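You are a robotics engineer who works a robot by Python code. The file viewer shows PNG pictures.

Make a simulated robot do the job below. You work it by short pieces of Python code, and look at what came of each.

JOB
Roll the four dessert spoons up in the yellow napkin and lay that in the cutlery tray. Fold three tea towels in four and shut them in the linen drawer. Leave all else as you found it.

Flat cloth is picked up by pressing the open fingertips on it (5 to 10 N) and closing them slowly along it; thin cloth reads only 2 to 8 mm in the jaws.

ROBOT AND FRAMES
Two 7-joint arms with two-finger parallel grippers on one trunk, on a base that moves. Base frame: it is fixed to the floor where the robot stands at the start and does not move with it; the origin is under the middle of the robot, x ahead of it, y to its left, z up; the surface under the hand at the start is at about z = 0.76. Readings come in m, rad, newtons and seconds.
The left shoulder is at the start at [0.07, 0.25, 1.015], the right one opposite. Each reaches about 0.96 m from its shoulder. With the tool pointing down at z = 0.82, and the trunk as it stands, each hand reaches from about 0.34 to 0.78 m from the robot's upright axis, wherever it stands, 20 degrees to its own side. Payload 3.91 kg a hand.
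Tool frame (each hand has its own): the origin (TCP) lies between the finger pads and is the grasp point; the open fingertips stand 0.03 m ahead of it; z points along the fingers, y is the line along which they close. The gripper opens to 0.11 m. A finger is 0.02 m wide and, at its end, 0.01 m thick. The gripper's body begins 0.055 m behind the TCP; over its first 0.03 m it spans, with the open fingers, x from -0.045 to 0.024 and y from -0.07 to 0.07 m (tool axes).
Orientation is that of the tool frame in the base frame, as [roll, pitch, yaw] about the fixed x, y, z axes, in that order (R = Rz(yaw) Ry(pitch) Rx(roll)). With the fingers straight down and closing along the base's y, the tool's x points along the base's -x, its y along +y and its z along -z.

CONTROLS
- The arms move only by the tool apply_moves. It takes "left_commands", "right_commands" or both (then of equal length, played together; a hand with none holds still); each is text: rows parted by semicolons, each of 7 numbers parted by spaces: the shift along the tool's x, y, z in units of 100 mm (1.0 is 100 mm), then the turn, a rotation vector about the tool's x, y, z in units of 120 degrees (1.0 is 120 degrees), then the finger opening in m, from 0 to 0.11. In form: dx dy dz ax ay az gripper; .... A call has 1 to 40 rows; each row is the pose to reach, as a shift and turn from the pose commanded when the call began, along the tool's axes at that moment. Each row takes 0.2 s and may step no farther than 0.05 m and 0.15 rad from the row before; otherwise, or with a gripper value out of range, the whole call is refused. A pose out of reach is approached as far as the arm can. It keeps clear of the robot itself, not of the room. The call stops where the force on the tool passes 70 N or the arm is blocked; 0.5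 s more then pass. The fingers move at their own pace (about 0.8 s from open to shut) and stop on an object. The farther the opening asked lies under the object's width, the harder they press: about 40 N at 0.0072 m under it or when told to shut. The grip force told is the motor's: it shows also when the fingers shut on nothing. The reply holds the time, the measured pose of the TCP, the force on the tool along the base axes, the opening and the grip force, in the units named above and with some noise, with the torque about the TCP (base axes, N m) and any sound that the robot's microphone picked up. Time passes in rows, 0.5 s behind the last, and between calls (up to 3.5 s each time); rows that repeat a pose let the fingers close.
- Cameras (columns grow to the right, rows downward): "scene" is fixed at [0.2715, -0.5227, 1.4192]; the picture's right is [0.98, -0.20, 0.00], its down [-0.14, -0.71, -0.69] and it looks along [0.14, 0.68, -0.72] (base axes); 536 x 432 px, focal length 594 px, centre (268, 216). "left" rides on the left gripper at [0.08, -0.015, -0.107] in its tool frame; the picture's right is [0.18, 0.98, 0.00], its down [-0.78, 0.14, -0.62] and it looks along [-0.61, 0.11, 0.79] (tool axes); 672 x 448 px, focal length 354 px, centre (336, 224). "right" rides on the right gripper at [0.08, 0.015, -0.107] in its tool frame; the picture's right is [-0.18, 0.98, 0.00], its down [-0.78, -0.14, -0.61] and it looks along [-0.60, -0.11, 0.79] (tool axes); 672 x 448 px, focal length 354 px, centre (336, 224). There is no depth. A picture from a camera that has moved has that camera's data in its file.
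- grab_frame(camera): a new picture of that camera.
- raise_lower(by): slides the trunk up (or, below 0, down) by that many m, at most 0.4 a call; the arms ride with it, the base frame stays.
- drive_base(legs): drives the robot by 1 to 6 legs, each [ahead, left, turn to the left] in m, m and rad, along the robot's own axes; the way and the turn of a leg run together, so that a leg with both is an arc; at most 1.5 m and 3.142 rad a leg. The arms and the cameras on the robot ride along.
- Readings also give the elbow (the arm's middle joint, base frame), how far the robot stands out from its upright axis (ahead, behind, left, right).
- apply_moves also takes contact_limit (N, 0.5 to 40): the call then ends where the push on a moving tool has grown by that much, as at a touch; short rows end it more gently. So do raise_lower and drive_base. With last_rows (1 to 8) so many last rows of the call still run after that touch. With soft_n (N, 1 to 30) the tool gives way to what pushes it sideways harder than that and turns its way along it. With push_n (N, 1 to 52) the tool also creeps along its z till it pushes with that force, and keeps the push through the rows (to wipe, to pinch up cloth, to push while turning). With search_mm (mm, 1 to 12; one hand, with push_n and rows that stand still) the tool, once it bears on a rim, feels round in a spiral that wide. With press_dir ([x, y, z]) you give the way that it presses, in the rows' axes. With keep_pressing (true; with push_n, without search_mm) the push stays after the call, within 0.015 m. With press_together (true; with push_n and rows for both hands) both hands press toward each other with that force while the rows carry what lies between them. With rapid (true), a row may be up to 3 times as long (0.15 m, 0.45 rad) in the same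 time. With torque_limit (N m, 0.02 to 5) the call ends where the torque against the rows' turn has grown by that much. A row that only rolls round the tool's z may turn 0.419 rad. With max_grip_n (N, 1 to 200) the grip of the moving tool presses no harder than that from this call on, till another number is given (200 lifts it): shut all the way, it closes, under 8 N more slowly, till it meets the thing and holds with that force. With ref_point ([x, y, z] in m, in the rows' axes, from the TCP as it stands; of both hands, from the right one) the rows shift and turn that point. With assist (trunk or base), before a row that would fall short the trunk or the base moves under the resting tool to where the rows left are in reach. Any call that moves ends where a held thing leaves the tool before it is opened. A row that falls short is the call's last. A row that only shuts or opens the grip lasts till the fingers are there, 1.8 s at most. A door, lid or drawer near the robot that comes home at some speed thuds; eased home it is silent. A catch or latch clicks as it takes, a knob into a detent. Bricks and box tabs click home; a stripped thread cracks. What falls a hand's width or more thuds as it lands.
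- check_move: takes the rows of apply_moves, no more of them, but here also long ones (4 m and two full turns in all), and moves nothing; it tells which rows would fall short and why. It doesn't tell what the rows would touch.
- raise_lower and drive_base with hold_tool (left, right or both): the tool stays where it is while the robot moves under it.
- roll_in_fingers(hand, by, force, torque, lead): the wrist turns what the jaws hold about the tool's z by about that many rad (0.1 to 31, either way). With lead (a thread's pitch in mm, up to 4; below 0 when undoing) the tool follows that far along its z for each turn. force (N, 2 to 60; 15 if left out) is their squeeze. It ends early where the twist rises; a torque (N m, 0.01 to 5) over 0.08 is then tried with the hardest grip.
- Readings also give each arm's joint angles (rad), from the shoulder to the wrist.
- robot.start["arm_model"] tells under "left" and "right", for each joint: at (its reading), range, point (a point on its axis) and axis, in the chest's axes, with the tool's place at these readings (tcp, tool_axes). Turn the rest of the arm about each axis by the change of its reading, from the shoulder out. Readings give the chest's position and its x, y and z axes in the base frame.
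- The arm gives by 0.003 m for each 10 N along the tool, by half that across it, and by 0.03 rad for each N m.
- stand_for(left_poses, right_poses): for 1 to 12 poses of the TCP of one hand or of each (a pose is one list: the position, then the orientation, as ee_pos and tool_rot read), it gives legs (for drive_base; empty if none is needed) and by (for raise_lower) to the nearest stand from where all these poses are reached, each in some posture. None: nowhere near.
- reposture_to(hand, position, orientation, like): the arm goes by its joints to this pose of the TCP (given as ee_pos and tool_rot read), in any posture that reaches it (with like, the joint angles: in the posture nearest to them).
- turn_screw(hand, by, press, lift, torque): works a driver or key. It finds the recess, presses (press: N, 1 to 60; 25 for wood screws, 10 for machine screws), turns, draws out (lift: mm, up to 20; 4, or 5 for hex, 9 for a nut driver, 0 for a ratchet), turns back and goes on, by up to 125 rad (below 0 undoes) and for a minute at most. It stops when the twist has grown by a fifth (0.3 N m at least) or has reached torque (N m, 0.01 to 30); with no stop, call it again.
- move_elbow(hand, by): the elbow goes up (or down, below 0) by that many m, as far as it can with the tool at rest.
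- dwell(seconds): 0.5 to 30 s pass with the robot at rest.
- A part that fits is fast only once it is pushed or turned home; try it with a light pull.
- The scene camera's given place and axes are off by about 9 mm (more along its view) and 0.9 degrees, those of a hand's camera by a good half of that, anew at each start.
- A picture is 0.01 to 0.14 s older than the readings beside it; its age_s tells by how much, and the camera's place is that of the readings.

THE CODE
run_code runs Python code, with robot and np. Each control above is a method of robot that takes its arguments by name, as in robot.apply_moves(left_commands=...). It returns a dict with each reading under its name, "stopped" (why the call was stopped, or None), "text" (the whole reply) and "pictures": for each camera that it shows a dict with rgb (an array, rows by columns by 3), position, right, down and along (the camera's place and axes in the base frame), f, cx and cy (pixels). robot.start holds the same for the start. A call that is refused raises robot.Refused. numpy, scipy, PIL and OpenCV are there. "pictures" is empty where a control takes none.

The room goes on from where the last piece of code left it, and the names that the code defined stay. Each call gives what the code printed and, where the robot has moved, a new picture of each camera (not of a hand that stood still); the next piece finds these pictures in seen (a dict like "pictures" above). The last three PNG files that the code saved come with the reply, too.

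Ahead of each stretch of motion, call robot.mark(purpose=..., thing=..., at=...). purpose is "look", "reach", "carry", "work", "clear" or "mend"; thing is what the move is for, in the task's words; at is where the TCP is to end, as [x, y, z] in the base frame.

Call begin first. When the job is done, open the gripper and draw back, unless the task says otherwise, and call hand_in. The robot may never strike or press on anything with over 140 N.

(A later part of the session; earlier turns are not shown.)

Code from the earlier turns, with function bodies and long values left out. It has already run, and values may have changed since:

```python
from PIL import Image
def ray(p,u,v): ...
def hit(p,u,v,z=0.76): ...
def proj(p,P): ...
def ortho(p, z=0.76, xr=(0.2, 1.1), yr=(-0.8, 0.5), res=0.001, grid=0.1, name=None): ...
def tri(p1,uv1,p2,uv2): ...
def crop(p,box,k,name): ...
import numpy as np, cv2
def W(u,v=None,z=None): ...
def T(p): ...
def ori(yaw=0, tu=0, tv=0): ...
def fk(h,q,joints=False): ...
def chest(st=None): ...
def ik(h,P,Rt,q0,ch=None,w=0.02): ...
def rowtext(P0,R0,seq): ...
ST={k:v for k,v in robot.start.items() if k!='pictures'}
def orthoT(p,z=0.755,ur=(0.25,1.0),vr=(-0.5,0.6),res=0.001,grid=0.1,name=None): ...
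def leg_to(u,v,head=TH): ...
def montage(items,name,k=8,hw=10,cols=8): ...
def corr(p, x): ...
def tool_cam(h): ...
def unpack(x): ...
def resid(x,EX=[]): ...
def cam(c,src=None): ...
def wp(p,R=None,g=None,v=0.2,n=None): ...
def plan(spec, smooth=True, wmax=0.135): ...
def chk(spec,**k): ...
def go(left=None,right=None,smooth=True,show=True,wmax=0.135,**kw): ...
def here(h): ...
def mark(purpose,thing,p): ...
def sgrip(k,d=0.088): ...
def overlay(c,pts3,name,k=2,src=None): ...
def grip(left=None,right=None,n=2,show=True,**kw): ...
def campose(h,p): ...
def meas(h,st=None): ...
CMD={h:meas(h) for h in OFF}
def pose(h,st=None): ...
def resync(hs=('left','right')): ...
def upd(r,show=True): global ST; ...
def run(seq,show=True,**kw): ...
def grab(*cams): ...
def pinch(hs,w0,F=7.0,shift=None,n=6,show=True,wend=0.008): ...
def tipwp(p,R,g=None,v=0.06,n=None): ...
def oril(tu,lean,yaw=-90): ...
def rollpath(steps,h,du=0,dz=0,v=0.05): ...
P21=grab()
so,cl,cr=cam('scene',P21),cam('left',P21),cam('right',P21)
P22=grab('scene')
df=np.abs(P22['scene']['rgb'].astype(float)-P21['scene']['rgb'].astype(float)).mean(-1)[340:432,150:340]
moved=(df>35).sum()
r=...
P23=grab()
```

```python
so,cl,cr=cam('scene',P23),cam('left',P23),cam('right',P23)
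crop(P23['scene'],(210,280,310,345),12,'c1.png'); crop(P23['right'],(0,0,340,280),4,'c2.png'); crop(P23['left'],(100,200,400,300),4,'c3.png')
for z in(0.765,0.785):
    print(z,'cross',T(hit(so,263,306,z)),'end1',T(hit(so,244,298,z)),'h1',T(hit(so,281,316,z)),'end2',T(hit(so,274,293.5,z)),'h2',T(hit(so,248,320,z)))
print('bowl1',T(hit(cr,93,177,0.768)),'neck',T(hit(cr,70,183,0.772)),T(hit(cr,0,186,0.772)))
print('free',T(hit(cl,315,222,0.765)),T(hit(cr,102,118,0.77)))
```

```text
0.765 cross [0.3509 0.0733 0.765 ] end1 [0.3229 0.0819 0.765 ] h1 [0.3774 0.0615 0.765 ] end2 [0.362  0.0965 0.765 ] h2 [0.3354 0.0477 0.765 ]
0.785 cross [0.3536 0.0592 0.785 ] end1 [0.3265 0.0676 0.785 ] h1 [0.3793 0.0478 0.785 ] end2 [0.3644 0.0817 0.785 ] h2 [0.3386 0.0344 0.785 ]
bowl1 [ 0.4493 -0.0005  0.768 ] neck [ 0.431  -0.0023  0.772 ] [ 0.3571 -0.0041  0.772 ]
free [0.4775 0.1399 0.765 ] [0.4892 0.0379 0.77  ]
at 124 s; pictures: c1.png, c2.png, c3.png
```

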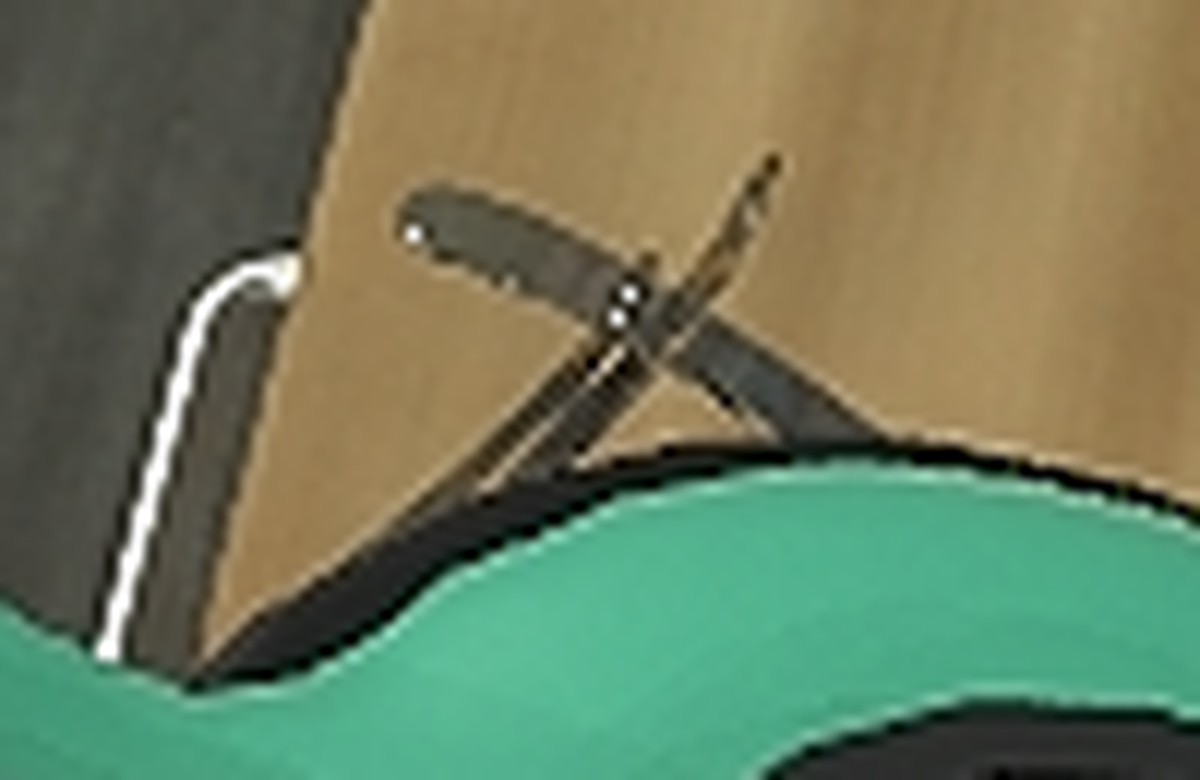

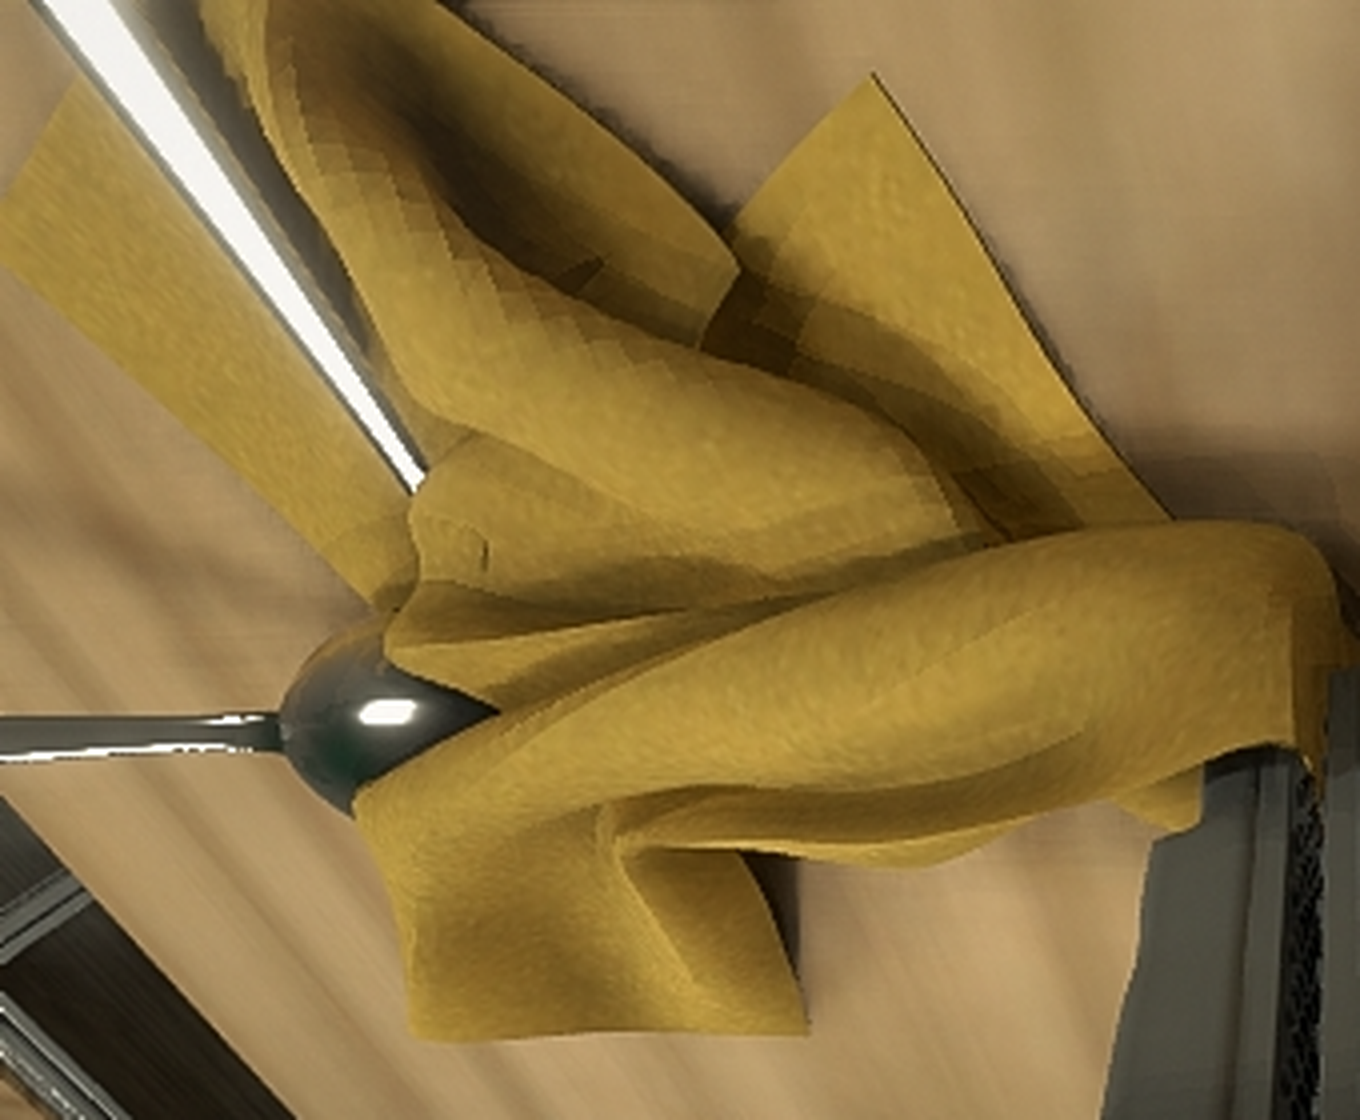

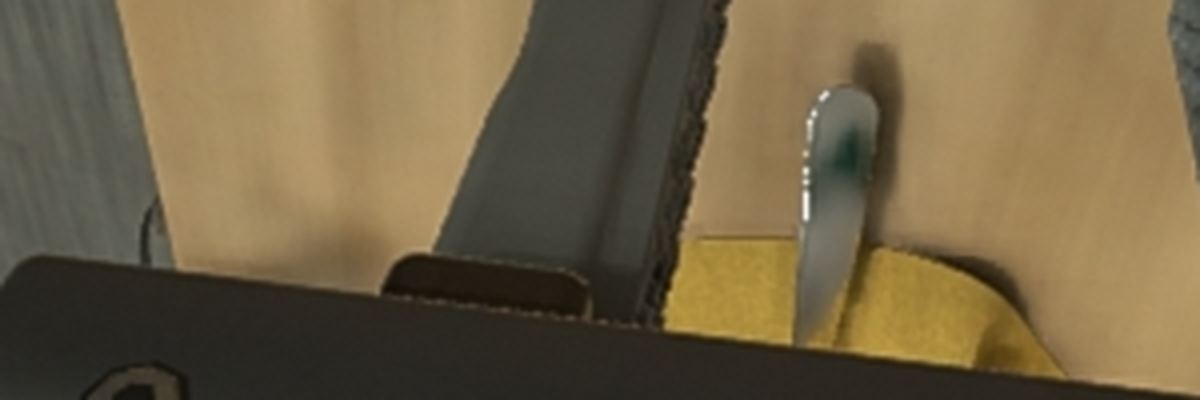

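```python
def plane_ray(p1,a,b,p2,uv):
    n=np.cross(ray(p1,*a),ray(p1,*b)); d=ray(p2,*uv); o=np.array(p2['position'])
    return o+d*((np.array(p1['position'])-o)@n)/(d@n)
for uv in((281,316),(263,306),(244,298)): print(uv,T(plane_ray(cr,(70,183),(0,186),so,uv)))
for uv in((139,251),(137,258),(137,266)): print('hang',uv,T(plane_ray(so,(262,308),(248,320),cl,uv)),T(plane_ray(so,(261,307),(228,335),cl,uv)))
crop(P23['left'],(110,225,170,285),14,'c1.png')
for uv in((281,316),(263,306),(244,298)):
    P=plane_ray(cr,(70,183),(0,186),so,uv); print(proj(cl,P)[0],proj(cr,P)[0])
print(T(ST['right_elbow']))
```

```text
(281, 316) [0.3826 0.0241 0.8195]
(263, 306) [0.3596 0.0287 0.8283]
(244, 298) [0.3355 0.0319 0.8348]
hang (139, 251) [ 0.2804 -0.0032  0.7303] [0.2874 0.0057 0.7371]
hang (137, 258) [ 0.2837 -0.0054  0.7383] [0.2905 0.0034 0.7448]
hang (137, 266) [ 0.2949 -0.0006  0.7514] [0.3011 0.0078 0.7573]
[168.9756 331.5966] [-88.5192 189.7937]
[135.9907 327.8217] [-137.4249  191.8896]
[102.8889 322.1236] [-179.6892  193.701 ]
[ 0.4103 -0.242   1.0941]
at 124 s; pictures: c1.png
```

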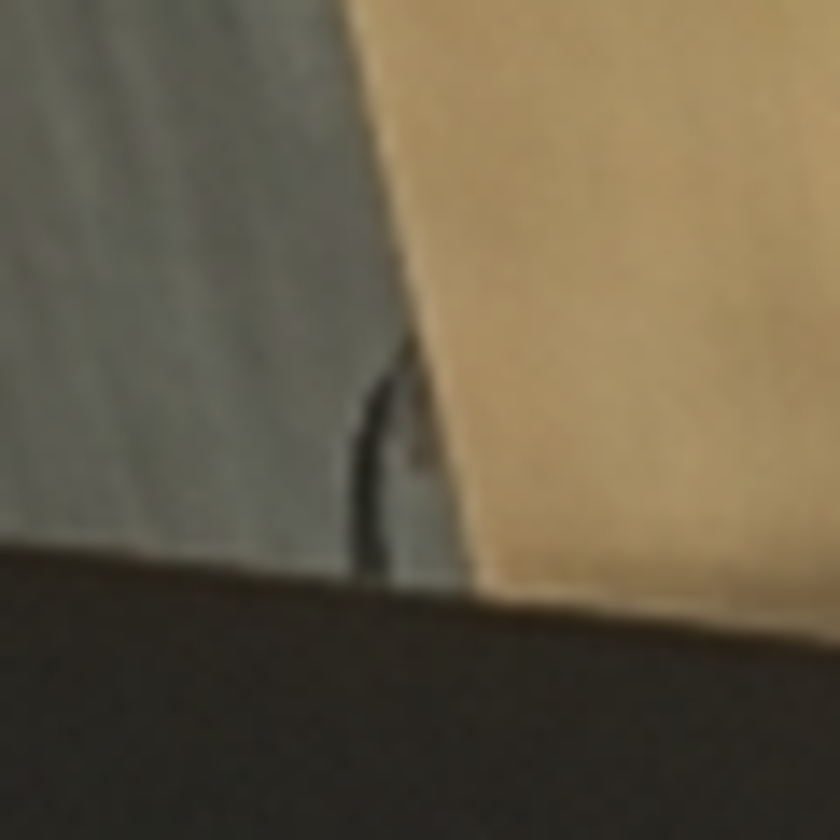

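```python
P24=grab('scene')
A=cv2.cvtColor(P23['scene']['rgb'],cv2.COLOR_RGB2GRAY); B=cv2.cvtColor(P24['scene']['rgb'],cv2.COLOR_RGB2GRAY)
m=cv2.matchTemplate(B[255:335,215:315],A[293:314,246:278],cv2.TM_CCOEFF_NORMED); _,sc_,_,loc=cv2.minMaxLoc(m)
du_,dv_=loc[0]+215-246,loc[1]+255-293; print('match',sc_,du_,dv_)
c0=T(hit(so,263,306,0.828)); c1=T(hit(so,263+du_,306+dv_,0.828)) if sc_>0.6 else c0
g0=np.array([0.348,0.024])+(c1-c0)[:2]; print(g0)
if sc_>0.5:
    mark('mend','hooked dessert spoons at the table edge',[*g0,0.826])
    r=go(left=[wp([g0[0]+0.03,g0[1]+0.05,0.925],ori(-15),0.09),wp([*g0,0.90],ori(8),0.09),wp([*g0,0.826],v=0.15),wp([*g0,0.826],g=0.03,n=2),wp([*g0,0.826],g=0.0,n=2)],max_grip_n=30,wmax=0.145)
P25=grab()
crop(P24['scene'],(210,260,400,345),6,'c1.png'); crop(P25['left'],(180,60,520,320),4,'c2.png')
```

```text
match 0.6389378905296326 -9 -3
[0.3363 0.0265]
  > heard: thud
L uvz [0.3365 0.0258 0.825 ] zdir [-0. -0. -1.] yaw 8 w 0.0 gf 0.0 F [0.1 0.1 0.2] q [ 1.03  0.31 -1.66  2.    0.99 -1.56  1.86]
at 134 s; pictures: scene, left, c1.png, c2.png
```

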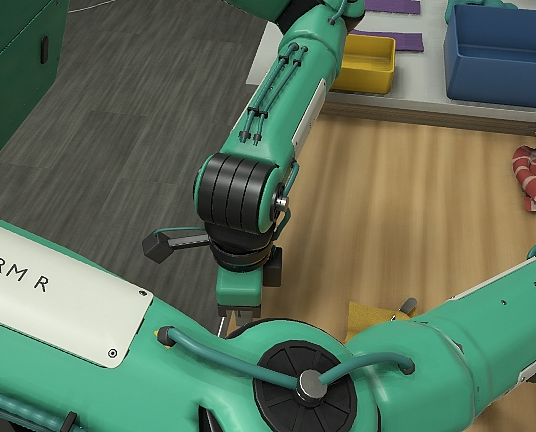

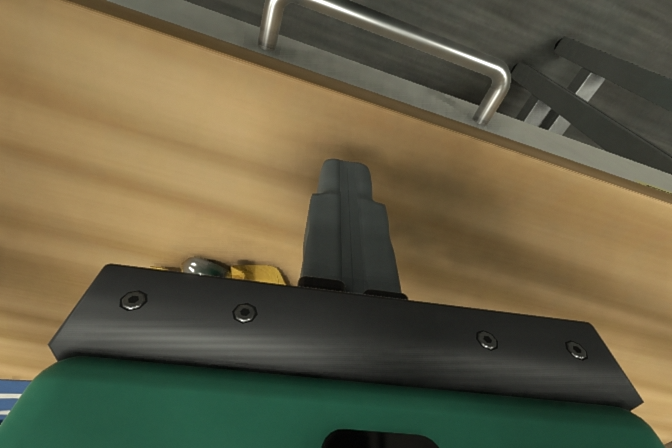

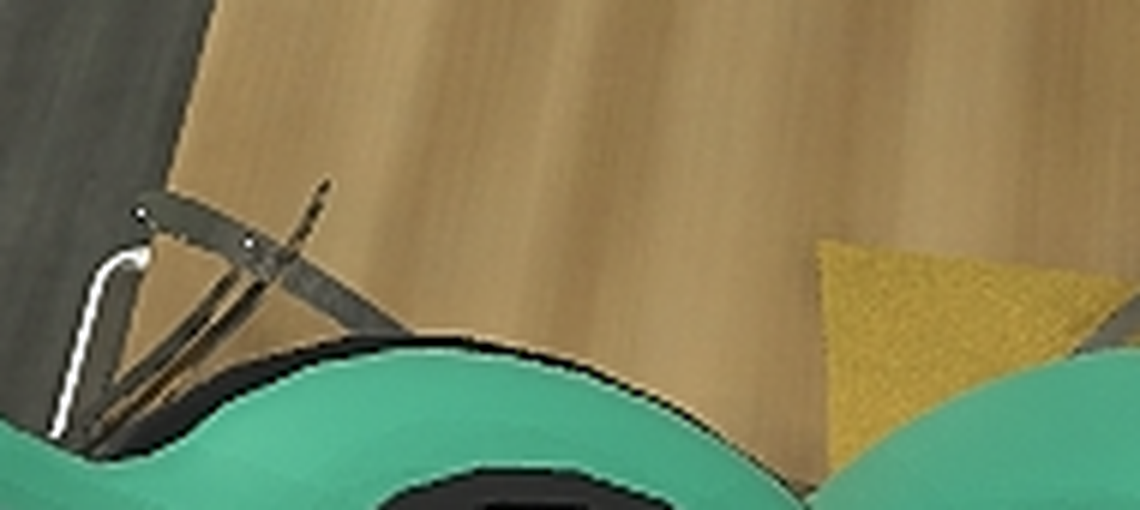

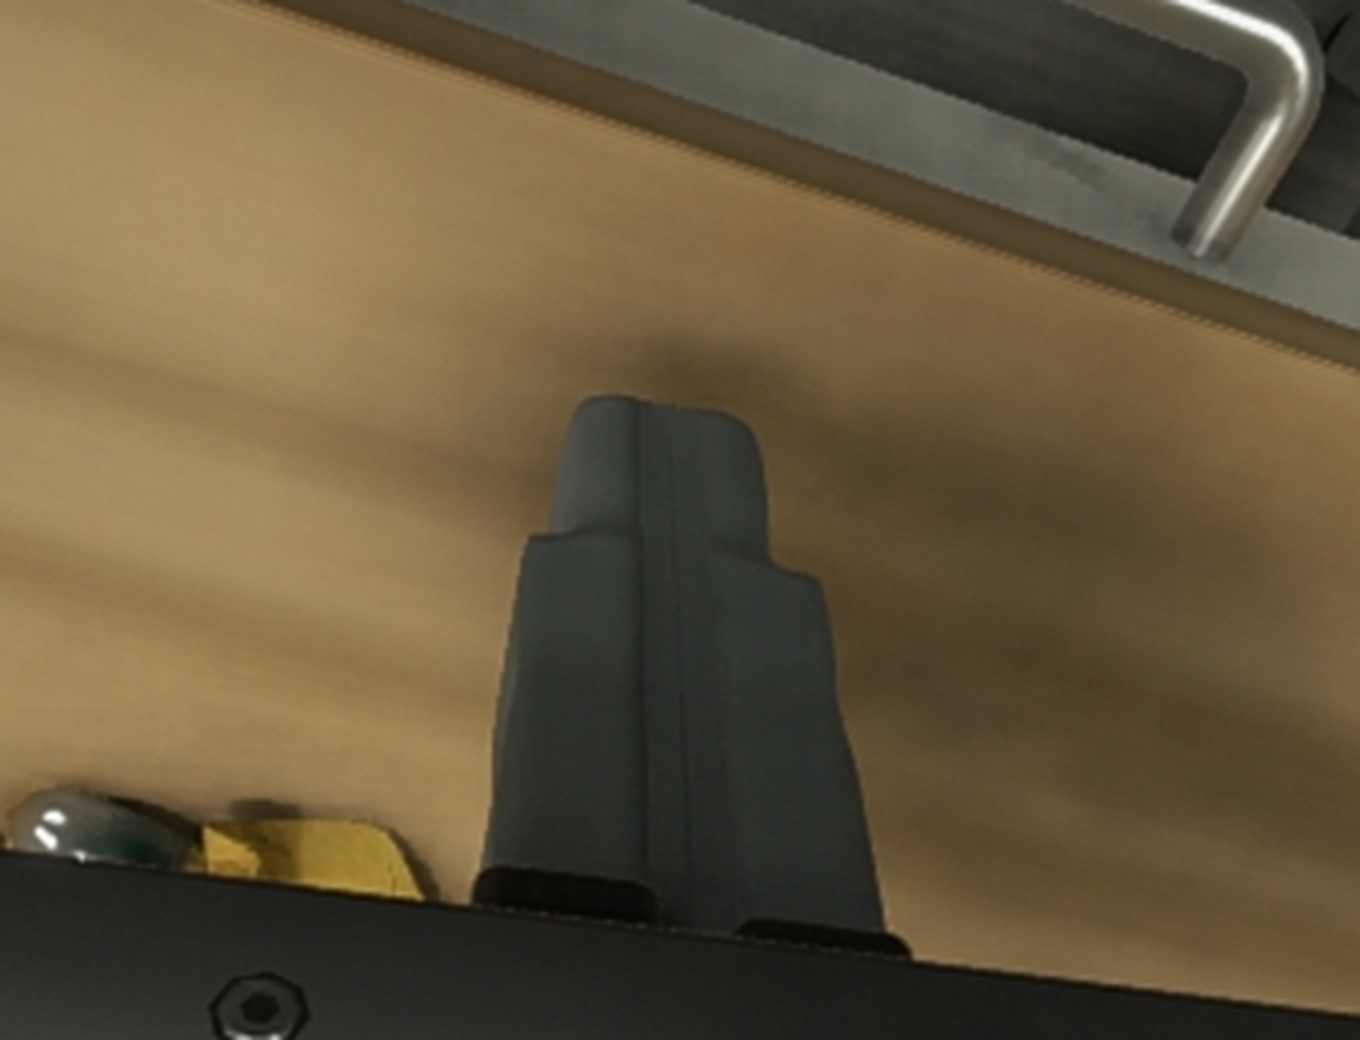

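```python
print(r['text'][-300:])
P26=grab()
for c,n in(('scene','c1.png'),('right','c2.png')): Image.fromarray(P26[c]['rgb']).resize((P26[c]['rgb'].shape[1]*2,P26[c]['rgb'].shape[0]*2),Image.LANCZOS).save(n)
Image.fromarray(P25['right']['rgb']).save('c3.png')
```

```text
ool's z of: [5.236, -1.571]
trunk travel left (down, up): [-0.669, 0.271]
robot x, y, heading: [-0.0143, 0.0528, -0.382]
stands out: [0.773, 0.29, 0.416, 0.357]
chest position: [-0.0095, 0.0501, 1.233]
chest axes: [[0.9284, -0.3717, -0.0043], [0.3717, 0.9284, 0.0], [0.004, -0.0016, 1.0]]
heard: thud
at 137 s; pictures: c1.png, c2.png, c3.png
```

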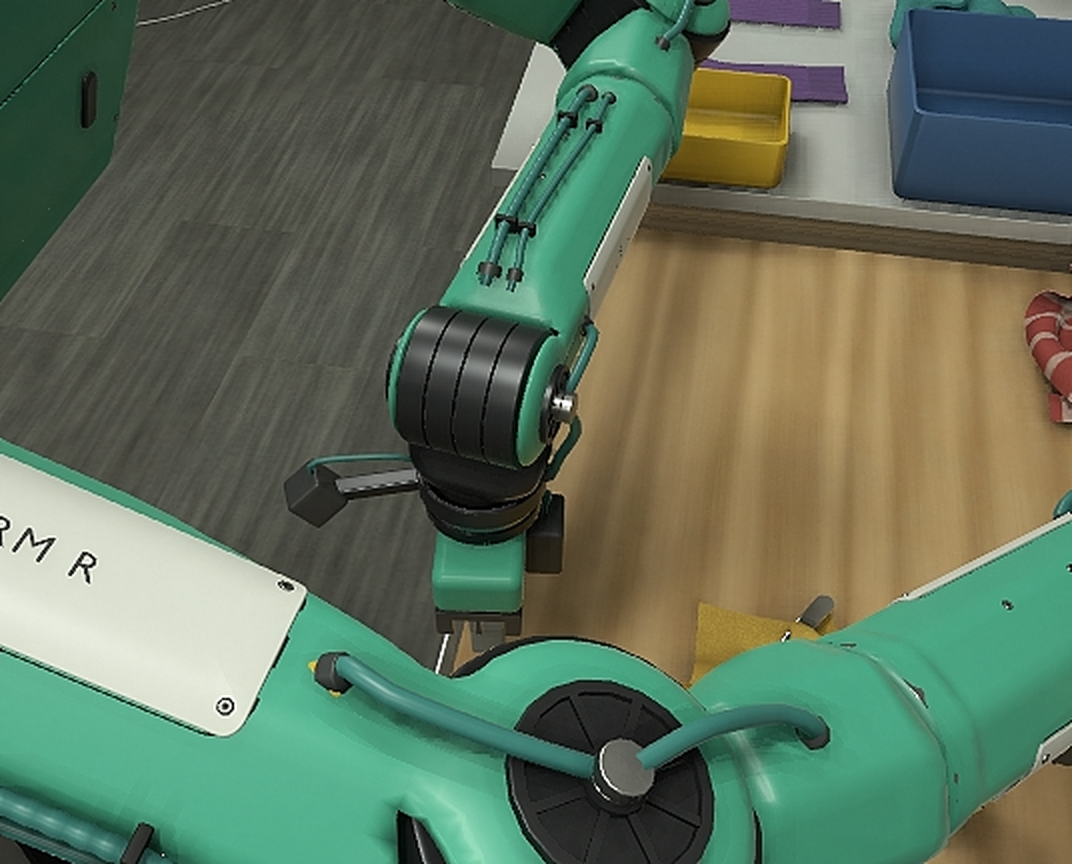

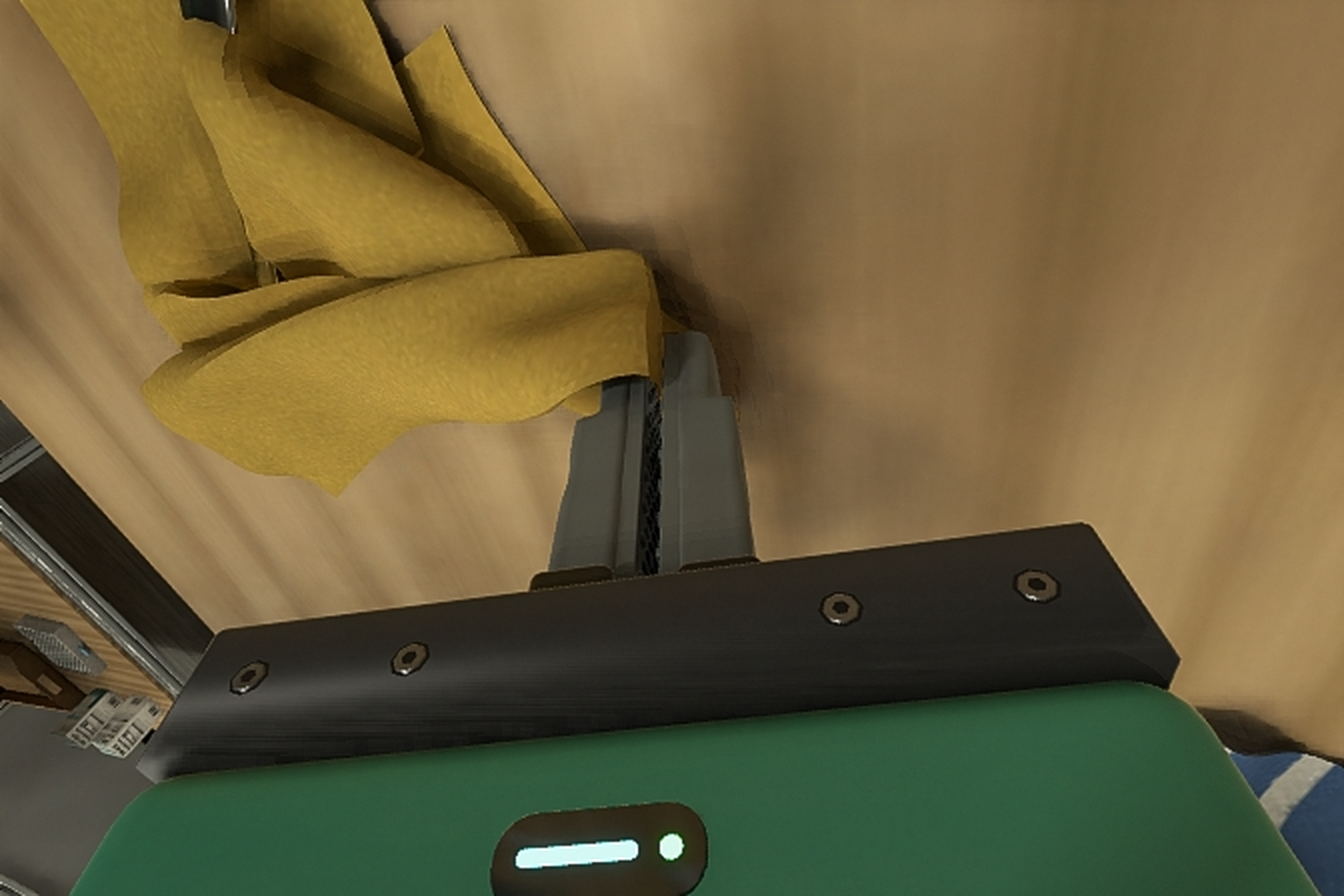

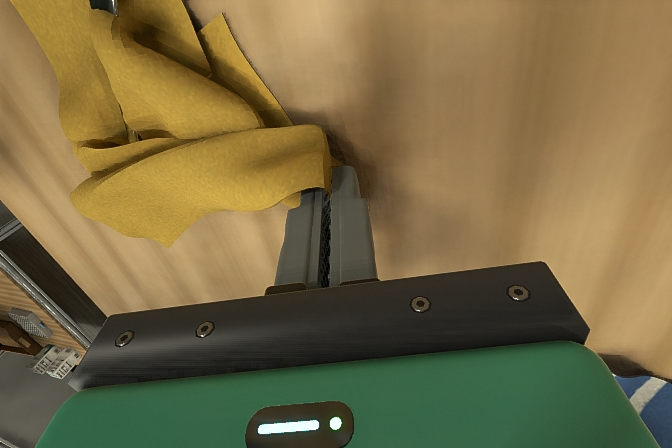

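```python
mark('look','fallen dessert spoons',[0.27,0.08,0.93])
pr=here('right')
r=go(left=[wp([0.33,0.04,0.86],g=0.03,n=2),wp([0.30,0.06,0.91],ori(0,-15),0.08),wp([0.27,0.08,0.93],ori(0,-28),0.11)],
     right=[wp(pr,g=0.03,n=2),wp(pr+[0.02,-0.03,0.06],g=0.05),wp([0.47,-0.26,0.93],ori(-60),0.11)],max_grip_n=200)
P27=grab()
for c,n in(('left','c1.png'),('scene','c2.png')): Image.fromarray(P27[c]['rgb']).resize((P27[c]['rgb'].shape[1]*2,P27[c]['rgb'].shape[0]*2),Image.LANCZOS).save(n)
```

```text
L uvz [0.2674 0.0789 0.9286] zdir [-0.47 -0.   -0.88] yaw -0 w 0.1101 gf 0.1 F [ 0.5  1.2 -0.2] q [ 1.06  0.45 -1.46  2.15  1.6  -1.66  1.7 ]
R uvz [ 0.4691 -0.2608  0.9304] zdir [-0. -0. -1.] yaw -60 w 0.11 gf 0.0 F [-0.5 -0.5 -0.8] q [ 1.31  1.06 -1.56  2.02 -1.78  1.44 -1.13]
at 141 s; pictures: scene, right, left, c1.png, c2.png
```

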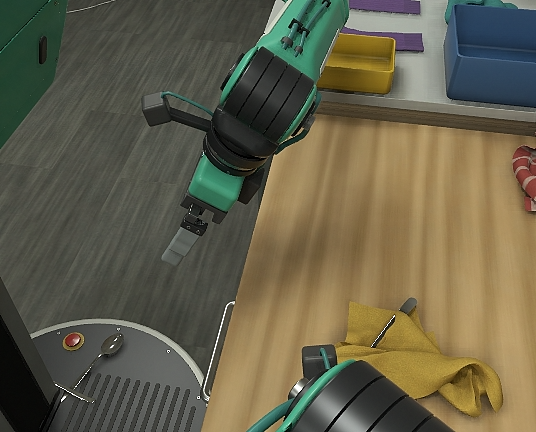

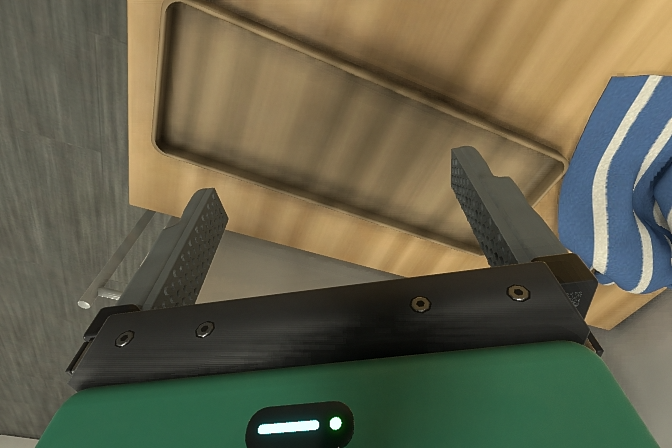

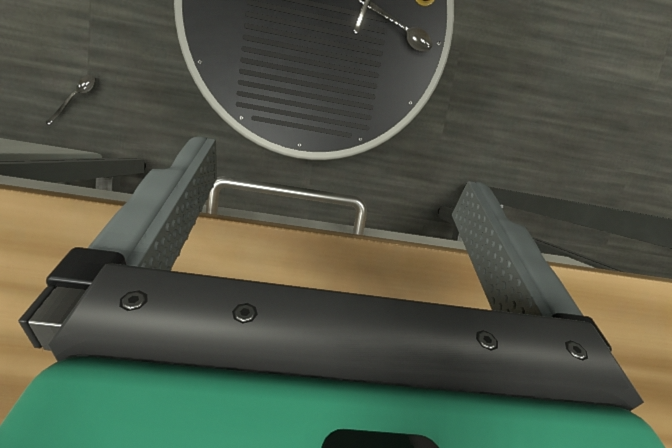

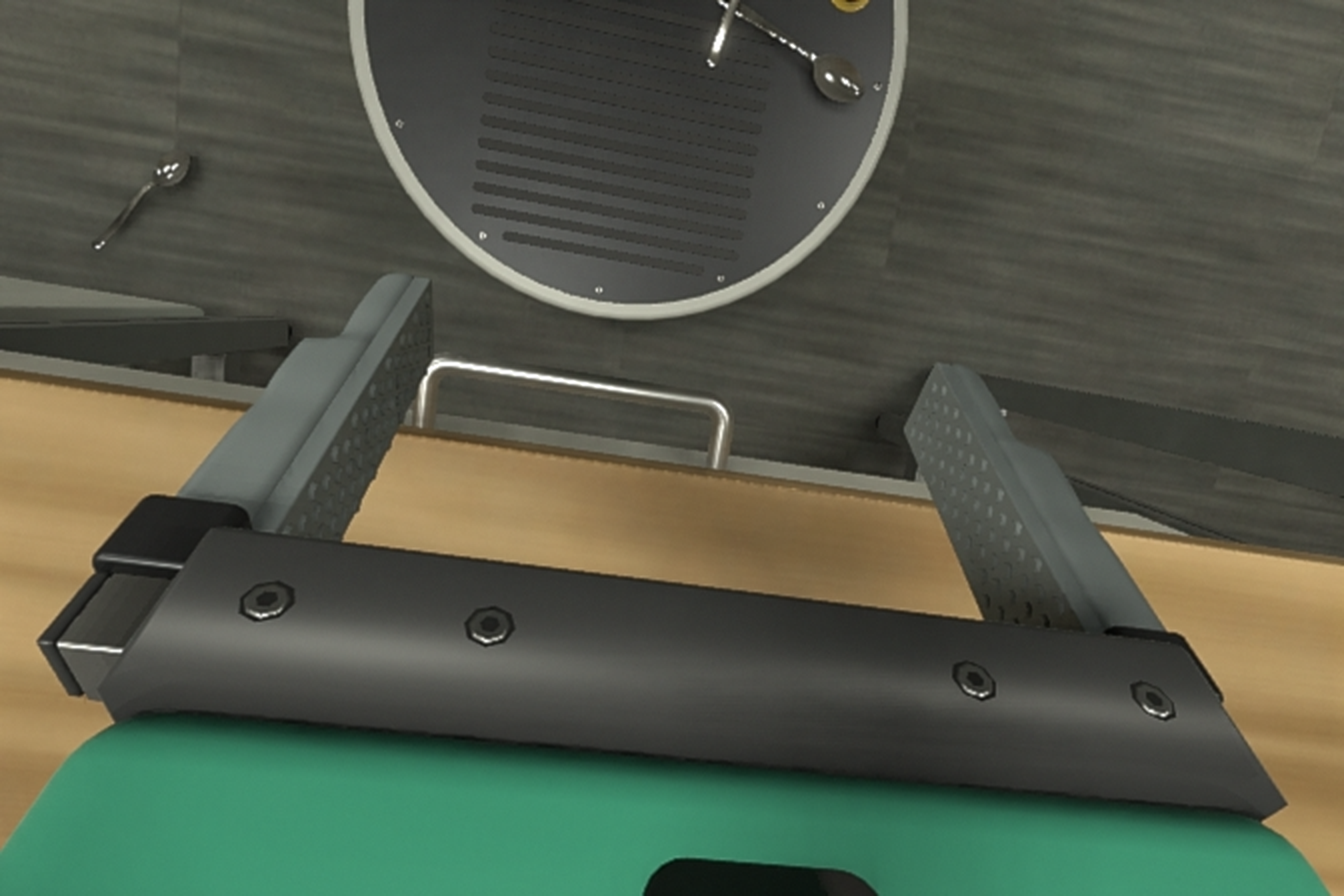

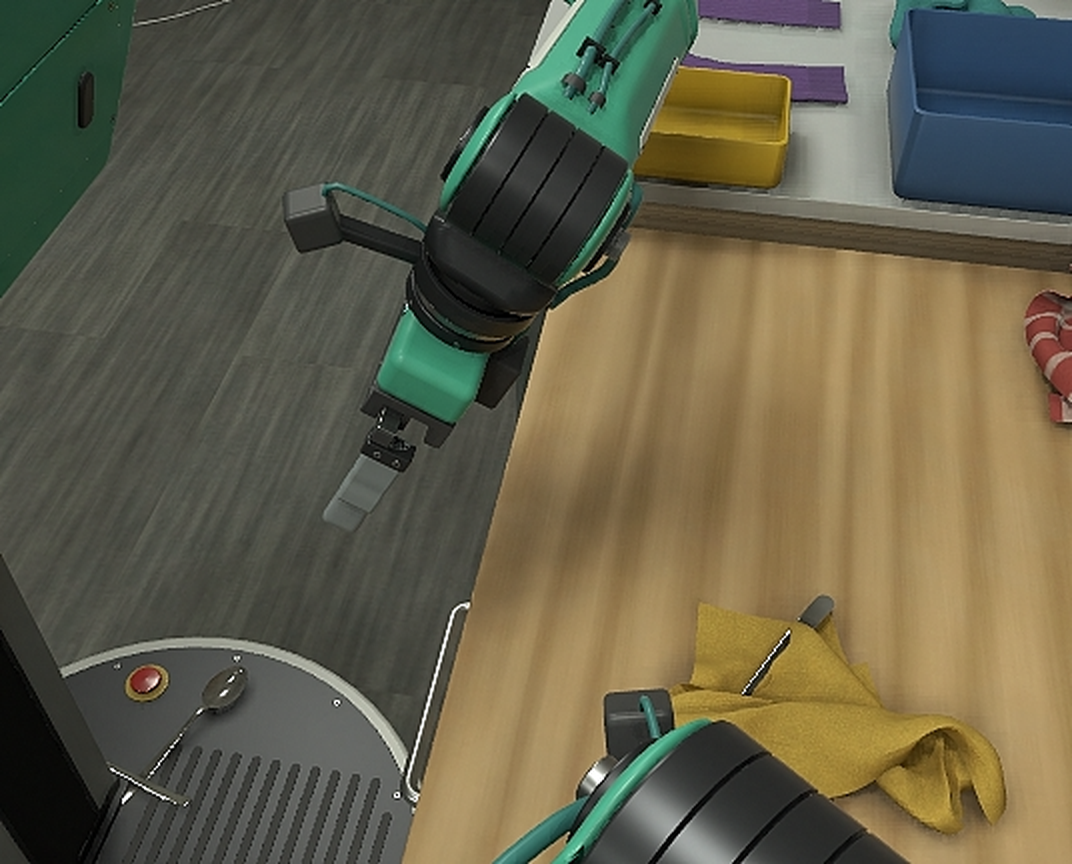

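```python
P28=grab()
so,cl=cam('scene',P27),cam('left',P27)
for nm,a,b in(('bowl',(113,344.5),(419,40)),('end2',(93,401),(355.5,32.5)),('screw',(118.5,329.5),(439,43.5)),('screw2',(168.5,351.5),(410.5,102.5)),('screw3',(198.5,397.5),(360.5,139))):
    p,e=tri(so,a,cl,b); print(nm,T(p),e)
print('floor spoon',T(hit(cl,86,86,0.005)),T(hit(cl,49,123,0.003)))
print('estop',T(hit(so,73.5,341,0.27)))
crop(P27['scene'],(20,310,170,432),8,'c1.png'); crop(P28['scene'],(20,310,170,432),8,'c2.png'); crop(P28['left'],(300,0,470,70),7,'c3.png')
```

```text
bowl [-0.0242  0.2555  0.2794] 0.0026908322469294233
end2 [-0.0173  0.1224  0.2744] 0.006587422171819723
screw [-0.0302  0.3025  0.2672] 0.0037727788034535204
screw2 [0.0991 0.2655 0.2695] 0.001829112880720585
screw3 [0.1928 0.171  0.2684] 0.0025844280614627547
floor spoon [ 0.1639 -0.5522  0.005 ] [ 0.2772 -0.6451  0.003 ]
estop [-0.1204  0.2541  0.27  ]
at 141 s; pictures: c1.png, c2.png, c3.png
```

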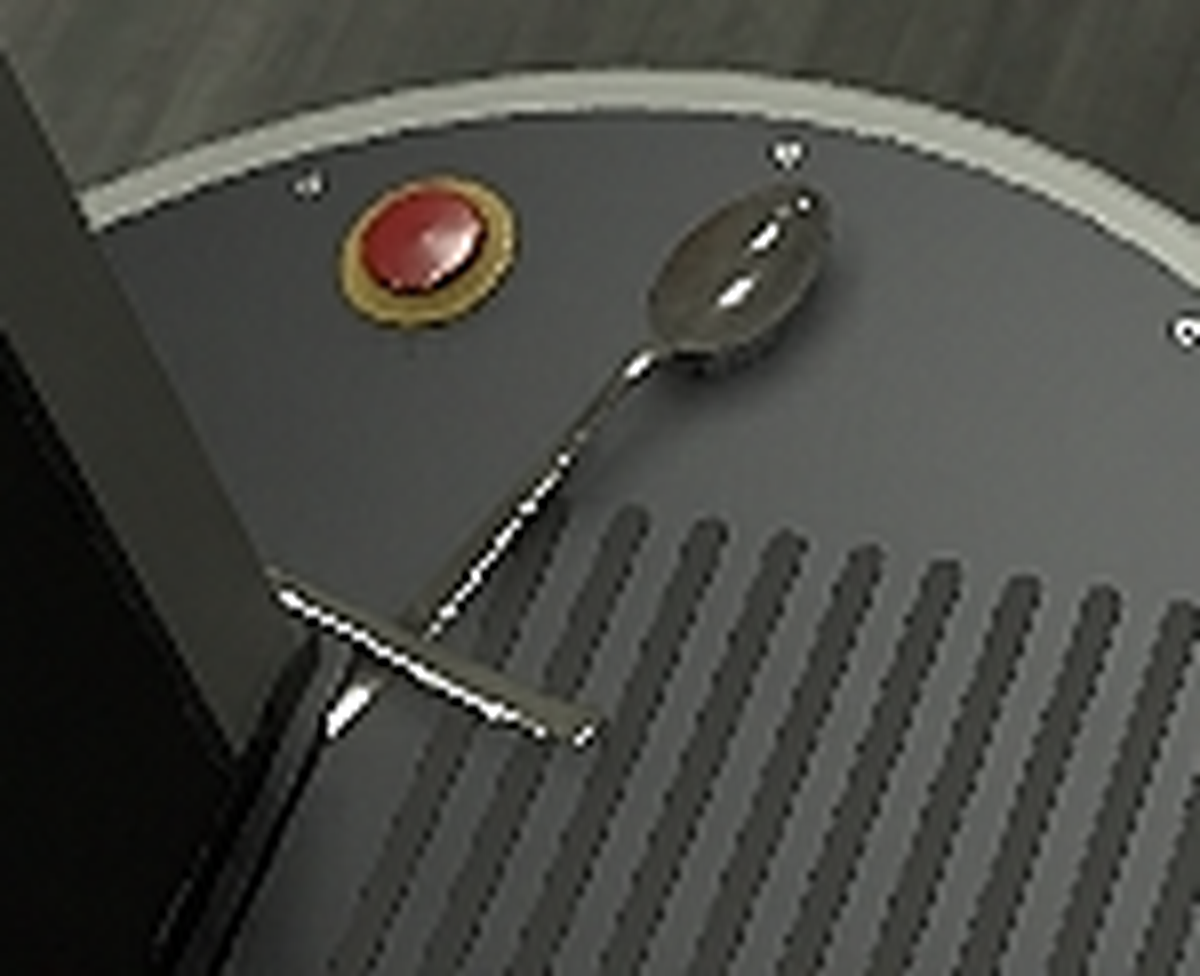

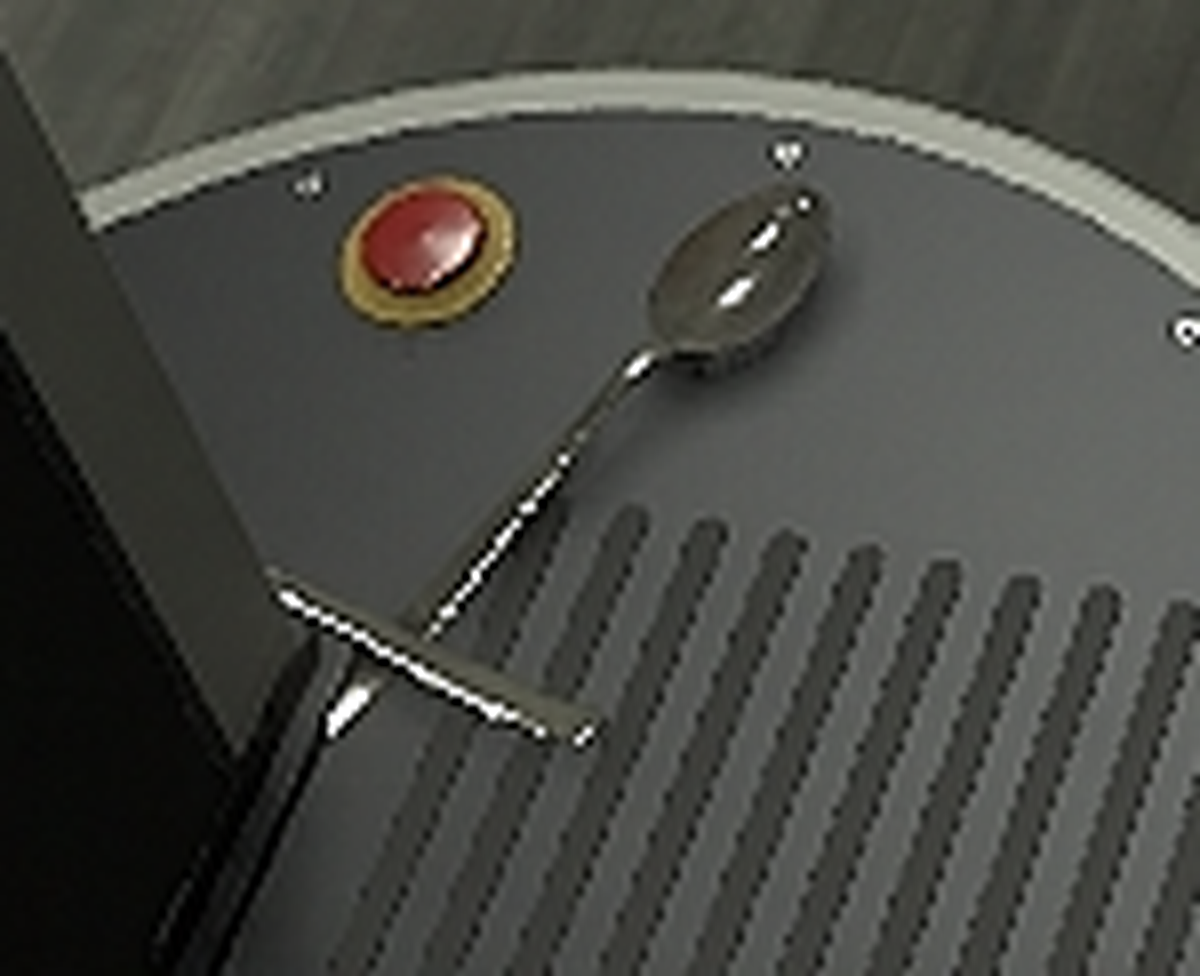

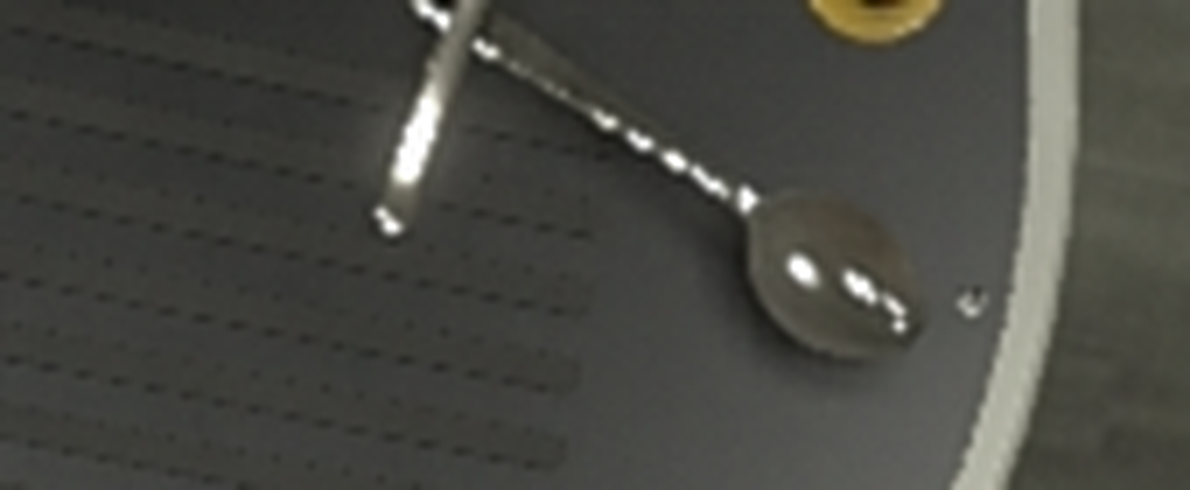

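```python
so=cam('scene',P28)
print('E tip',T(hit(so,121.5,333,0.277)),'E neck',T(hit(so,101.5,354,0.279)),'E end',T(hit(so,61,402,0.271)))
print('F end',T(hit(so,94.5,402,0.273)),'F mid',T(hit(so,54,382,0.279)))
print('column corner',T(hit(so,49,404,0.268)),T(hit(so,59,389,0.268)),T(hit(so,40,428,0.268)))
def chkp(h,poses,g=0.03):
    r=robot.check_move(**{h+'_commands':rowtext(*CMD[h],[(W(p),Rm,g) for p,Rm in poses])}); return r['text']
for z in(0.40,0.35,0.32,0.30):
    print(z,chkp('left',[([0.2,0.25,0.85],ori(0,0)),([0.1,0.3,0.6],ori(10,0)),([-0.03,0.22,0.45],ori(20,0)),([-0.04,0.21,z],ori(20,0))]))
```

```text
E tip [-0.0183  0.2888  0.277 ] E neck [-0.0422  0.2284  0.279 ] E end [-0.0869  0.1102  0.271 ]
F end [-0.0175  0.1213  0.273 ] F mid [-0.1166  0.1469  0.279 ]
column corner [-0.111  0.103  0.268] [-0.1046  0.1385  0.268 ] [-0.1068  0.0513  0.268 ]
0.4 left hand would fall short: row 1, 2 (row 1: joint 4 at its end (1 is at the shoulder); short by 0.048 m and 0.122 rad; another posture of the arm reaches the last pose; with assist the robot looks for a place from which the rows are in reach)
0.35 left hand would fall short: row 1, 2 (row 1: joint 4 at its end (1 is at the shoulder); short by 0.048 m and 0.122 rad; another posture of the arm reaches the last pose; with assist the robot looks for a place from which the rows are in reach)
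0.32 left hand would fall short: row 1, 2 (row 1: joint 4 at its end (1 is at the shoulder); short by 0.048 m and 0.122 rad; another posture of the arm reaches the last pose; with assist the robot looks for a place from which the rows are in reach)
0.3 left hand would fall short: row 1, 2, 4 (row 1: joint 4 at its end (1 is at the shoulder); short by 0.048 m and 0.122 rad; no clear posture reaches the last pose from here; it does with the base 0.0 m ahead and -0.2 to the left and the trunk moved by -0.15; with assist the robot looks for a place from which the rows are in reach)
at 141 s; pictures: scene
```

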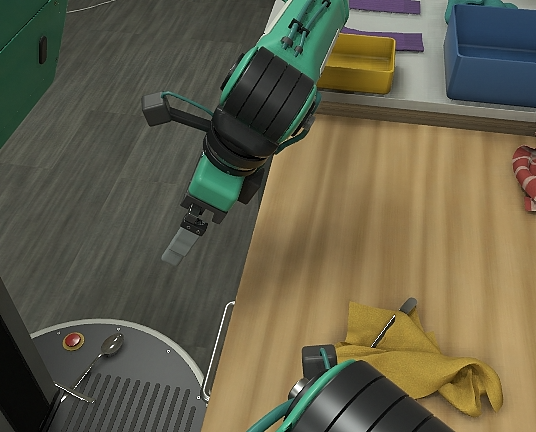

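```python
pre=[([0.22,0.3,0.7],ori(0,0)),([0.1,0.3,0.52],ori(10,0)),([-0.03,0.22,0.40],ori(68,0))]
for z in(0.32,0.315,0.312,0.309,0.306,0.303,0.30,0.297):
    print(z,chkp('left',pre+[([-0.05,0.205,z],ori(68,0))],0.02))
```

```text
0.32 every row is in reach
0.315 every row is in reach
0.312 every row is in reach
0.309 every row is in reach
0.306 every row is in reach
0.303 every row is in reach
0.3 left hand would fall short: row 4 (row 4: the arm would meet the robot's body; short by 0.006 m and 0.0 rad; no clear posture reaches the last pose from here; it does with the base -0.141 m ahead and -0.141 to the left and the trunk moved by -0.15; with assist the robot looks for a place from which the rows are in reach)
0.297 left hand would fall short: row 4 (row 4: the arm would meet the robot's body; short by 0.008 m and 0.0 rad; no clear posture reaches the last pose from here; it does with the base -0.141 m ahead and -0.141 to the left and the trunk moved by -0.15; with assist the robot looks for a place from which the rows are in reach)
at 141 s; pictures: scene
```

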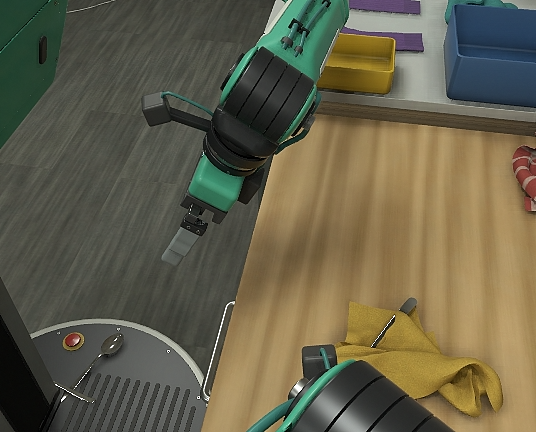

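```python
for yw in(-111,69):
    sp={'left':[wp([0.23,0.17,0.80],ori(yw*0.15,-15),0.06),wp([0.17,0.27,0.62],ori(yw*0.5,-5),0.04),wp([0.06,0.27,0.47],ori(yw*0.85,0),0.03),wp([-0.02,0.235,0.40],ori(yw,0))]}
    chk(sp)
    sp2={'left':sp['left']+[wp([-0.05,0.207,0.306],ori(yw,0))]}; chk(sp2)
    seq=plan(sp2)['left']; q=np.array(ST['left_joint angles']); c,A=chest()
    for i,(P,Rm,g) in enumerate(seq):
        q,e1,e2=ik('left',P,Rm,q)
        if i%3==0 or i==len(seq)-1: print(T(P).round(2),q.round(2),T(A@fk('left',q,True)[2][3]+c).round(2),round(e1,4))
```

```text
20 rows: every row is in reach
23 rows: every row is in reach
[0.26 0.1  0.9 ] [ 1.03  0.5  -1.51  2.18  1.51 -1.64  1.62] [0.35 0.47 1.05] 0.0
[0.24 0.15 0.83] [ 0.93  0.66 -1.66  2.25  1.18 -1.51  1.39] [0.3  0.52 1.04] 0.0
[0.21 0.2  0.74] [ 0.85  0.77 -1.85  2.21  0.86 -1.33  1.08] [0.26 0.56 1.03] 0.0
[0.18 0.25 0.65] [ 0.77  0.82 -2.03  2.07  0.58 -1.1   0.78] [0.23 0.57 1.02] 0.0
[0.13 0.27 0.57] [ 0.66  0.75 -2.16  1.88  0.34 -0.96  0.62] [0.22 0.55 0.99] 0.0
[0.08 0.27 0.5 ] [ 0.55  0.61 -2.26  1.66  0.13 -0.87  0.51] [0.21 0.51 0.94] 0.0
[0.01 0.25 0.42] [ 0.39  0.42 -2.35  1.37  0.01 -0.81  0.43] [0.17 0.44 0.88] 0.0
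[-0.04  0.22  0.34] [ 0.18  0.19 -2.36  0.87 -0.01 -0.61  0.41] [0.1  0.36 0.84] 0.0
[-0.05  0.21  0.31] [ 0.08  0.09 -2.35  0.6  -0.01 -0.48  0.42] [0.06 0.31 0.83] 0.0
19 rows: every row is in reach
22 rows: every row is in reach
[0.26 0.1  0.9 ] [ 1.02  0.51 -1.5   2.18  1.51 -1.63  1.71] [0.35 0.47 1.05] 0.0
[0.24 0.15 0.83] [ 0.9   0.66 -1.63  2.25  1.17 -1.53  1.75] [0.3  0.52 1.03] 0.0
[0.21 0.2  0.74] [ 0.74  0.8  -1.73  2.21  0.84 -1.37  1.85] [0.24 0.56 1.01] 0.0
[0.18 0.25 0.65] [ 0.56  0.88 -1.77  2.07  0.56 -1.17  2.02] [0.18 0.59 1.  ] 0.0
[0.13 0.27 0.56] [ 0.33  0.83 -1.75  1.86  0.3  -1.01  2.31] [0.13 0.57 0.96] 0.0
[0.06 0.27 0.47] [ 0.1   0.7  -1.67  1.57  0.05 -0.87  2.64] [0.07 0.54 0.92] 0.0
[-0.02  0.24  0.4 ] [-0.07  0.5  -1.6   1.24 -0.12 -0.74  2.9 ] [0.01 0.47 0.87] 0.0
[-0.05  0.21  0.31] [-0.14  0.17 -1.51  0.6  -0.3  -0.44  3.  ] [-0.01  0.34  0.84] 0.0
at 141 s; pictures: scene
```

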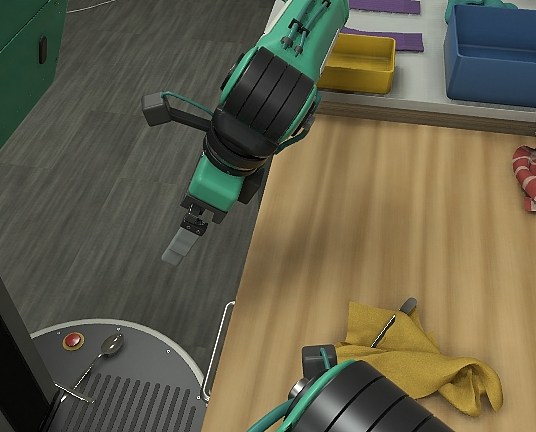

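```python
yw=-111
mark('mend','fallen dessert spoons on the base',[-0.02,0.235,0.39])
sp={'left':[wp([0.215,0.17,0.81],ori(yw*0.15,-15),0.06),wp([0.15,0.27,0.62],ori(yw*0.5,-5),0.04),wp([0.05,0.27,0.47],ori(yw*0.85,0),0.03),wp([-0.03,0.225,0.39],ori(yw,0),v=0.15)]}
r=go(**sp); print(T(ST['left_elbow']))
P29=grab()
orthoT(cam('left'),z=0.276,ur=(-0.26,0.08),vr=(0.04,0.34),res=0.0003,grid=0.02,name='c1.png')
```

```text
L uvz [-0.0283  0.2254  0.3883] zdir [ 0.  0. -1.] yaw -111 w 0.0299 gf 0.0 F [-0.2  0.9 -0.1] q [ 0.2   0.38 -2.16  1.18 -0.06 -0.76  0.23]
[0.1028 0.4208 0.864 ]
at 147 s; pictures: scene, left, c1.png
```

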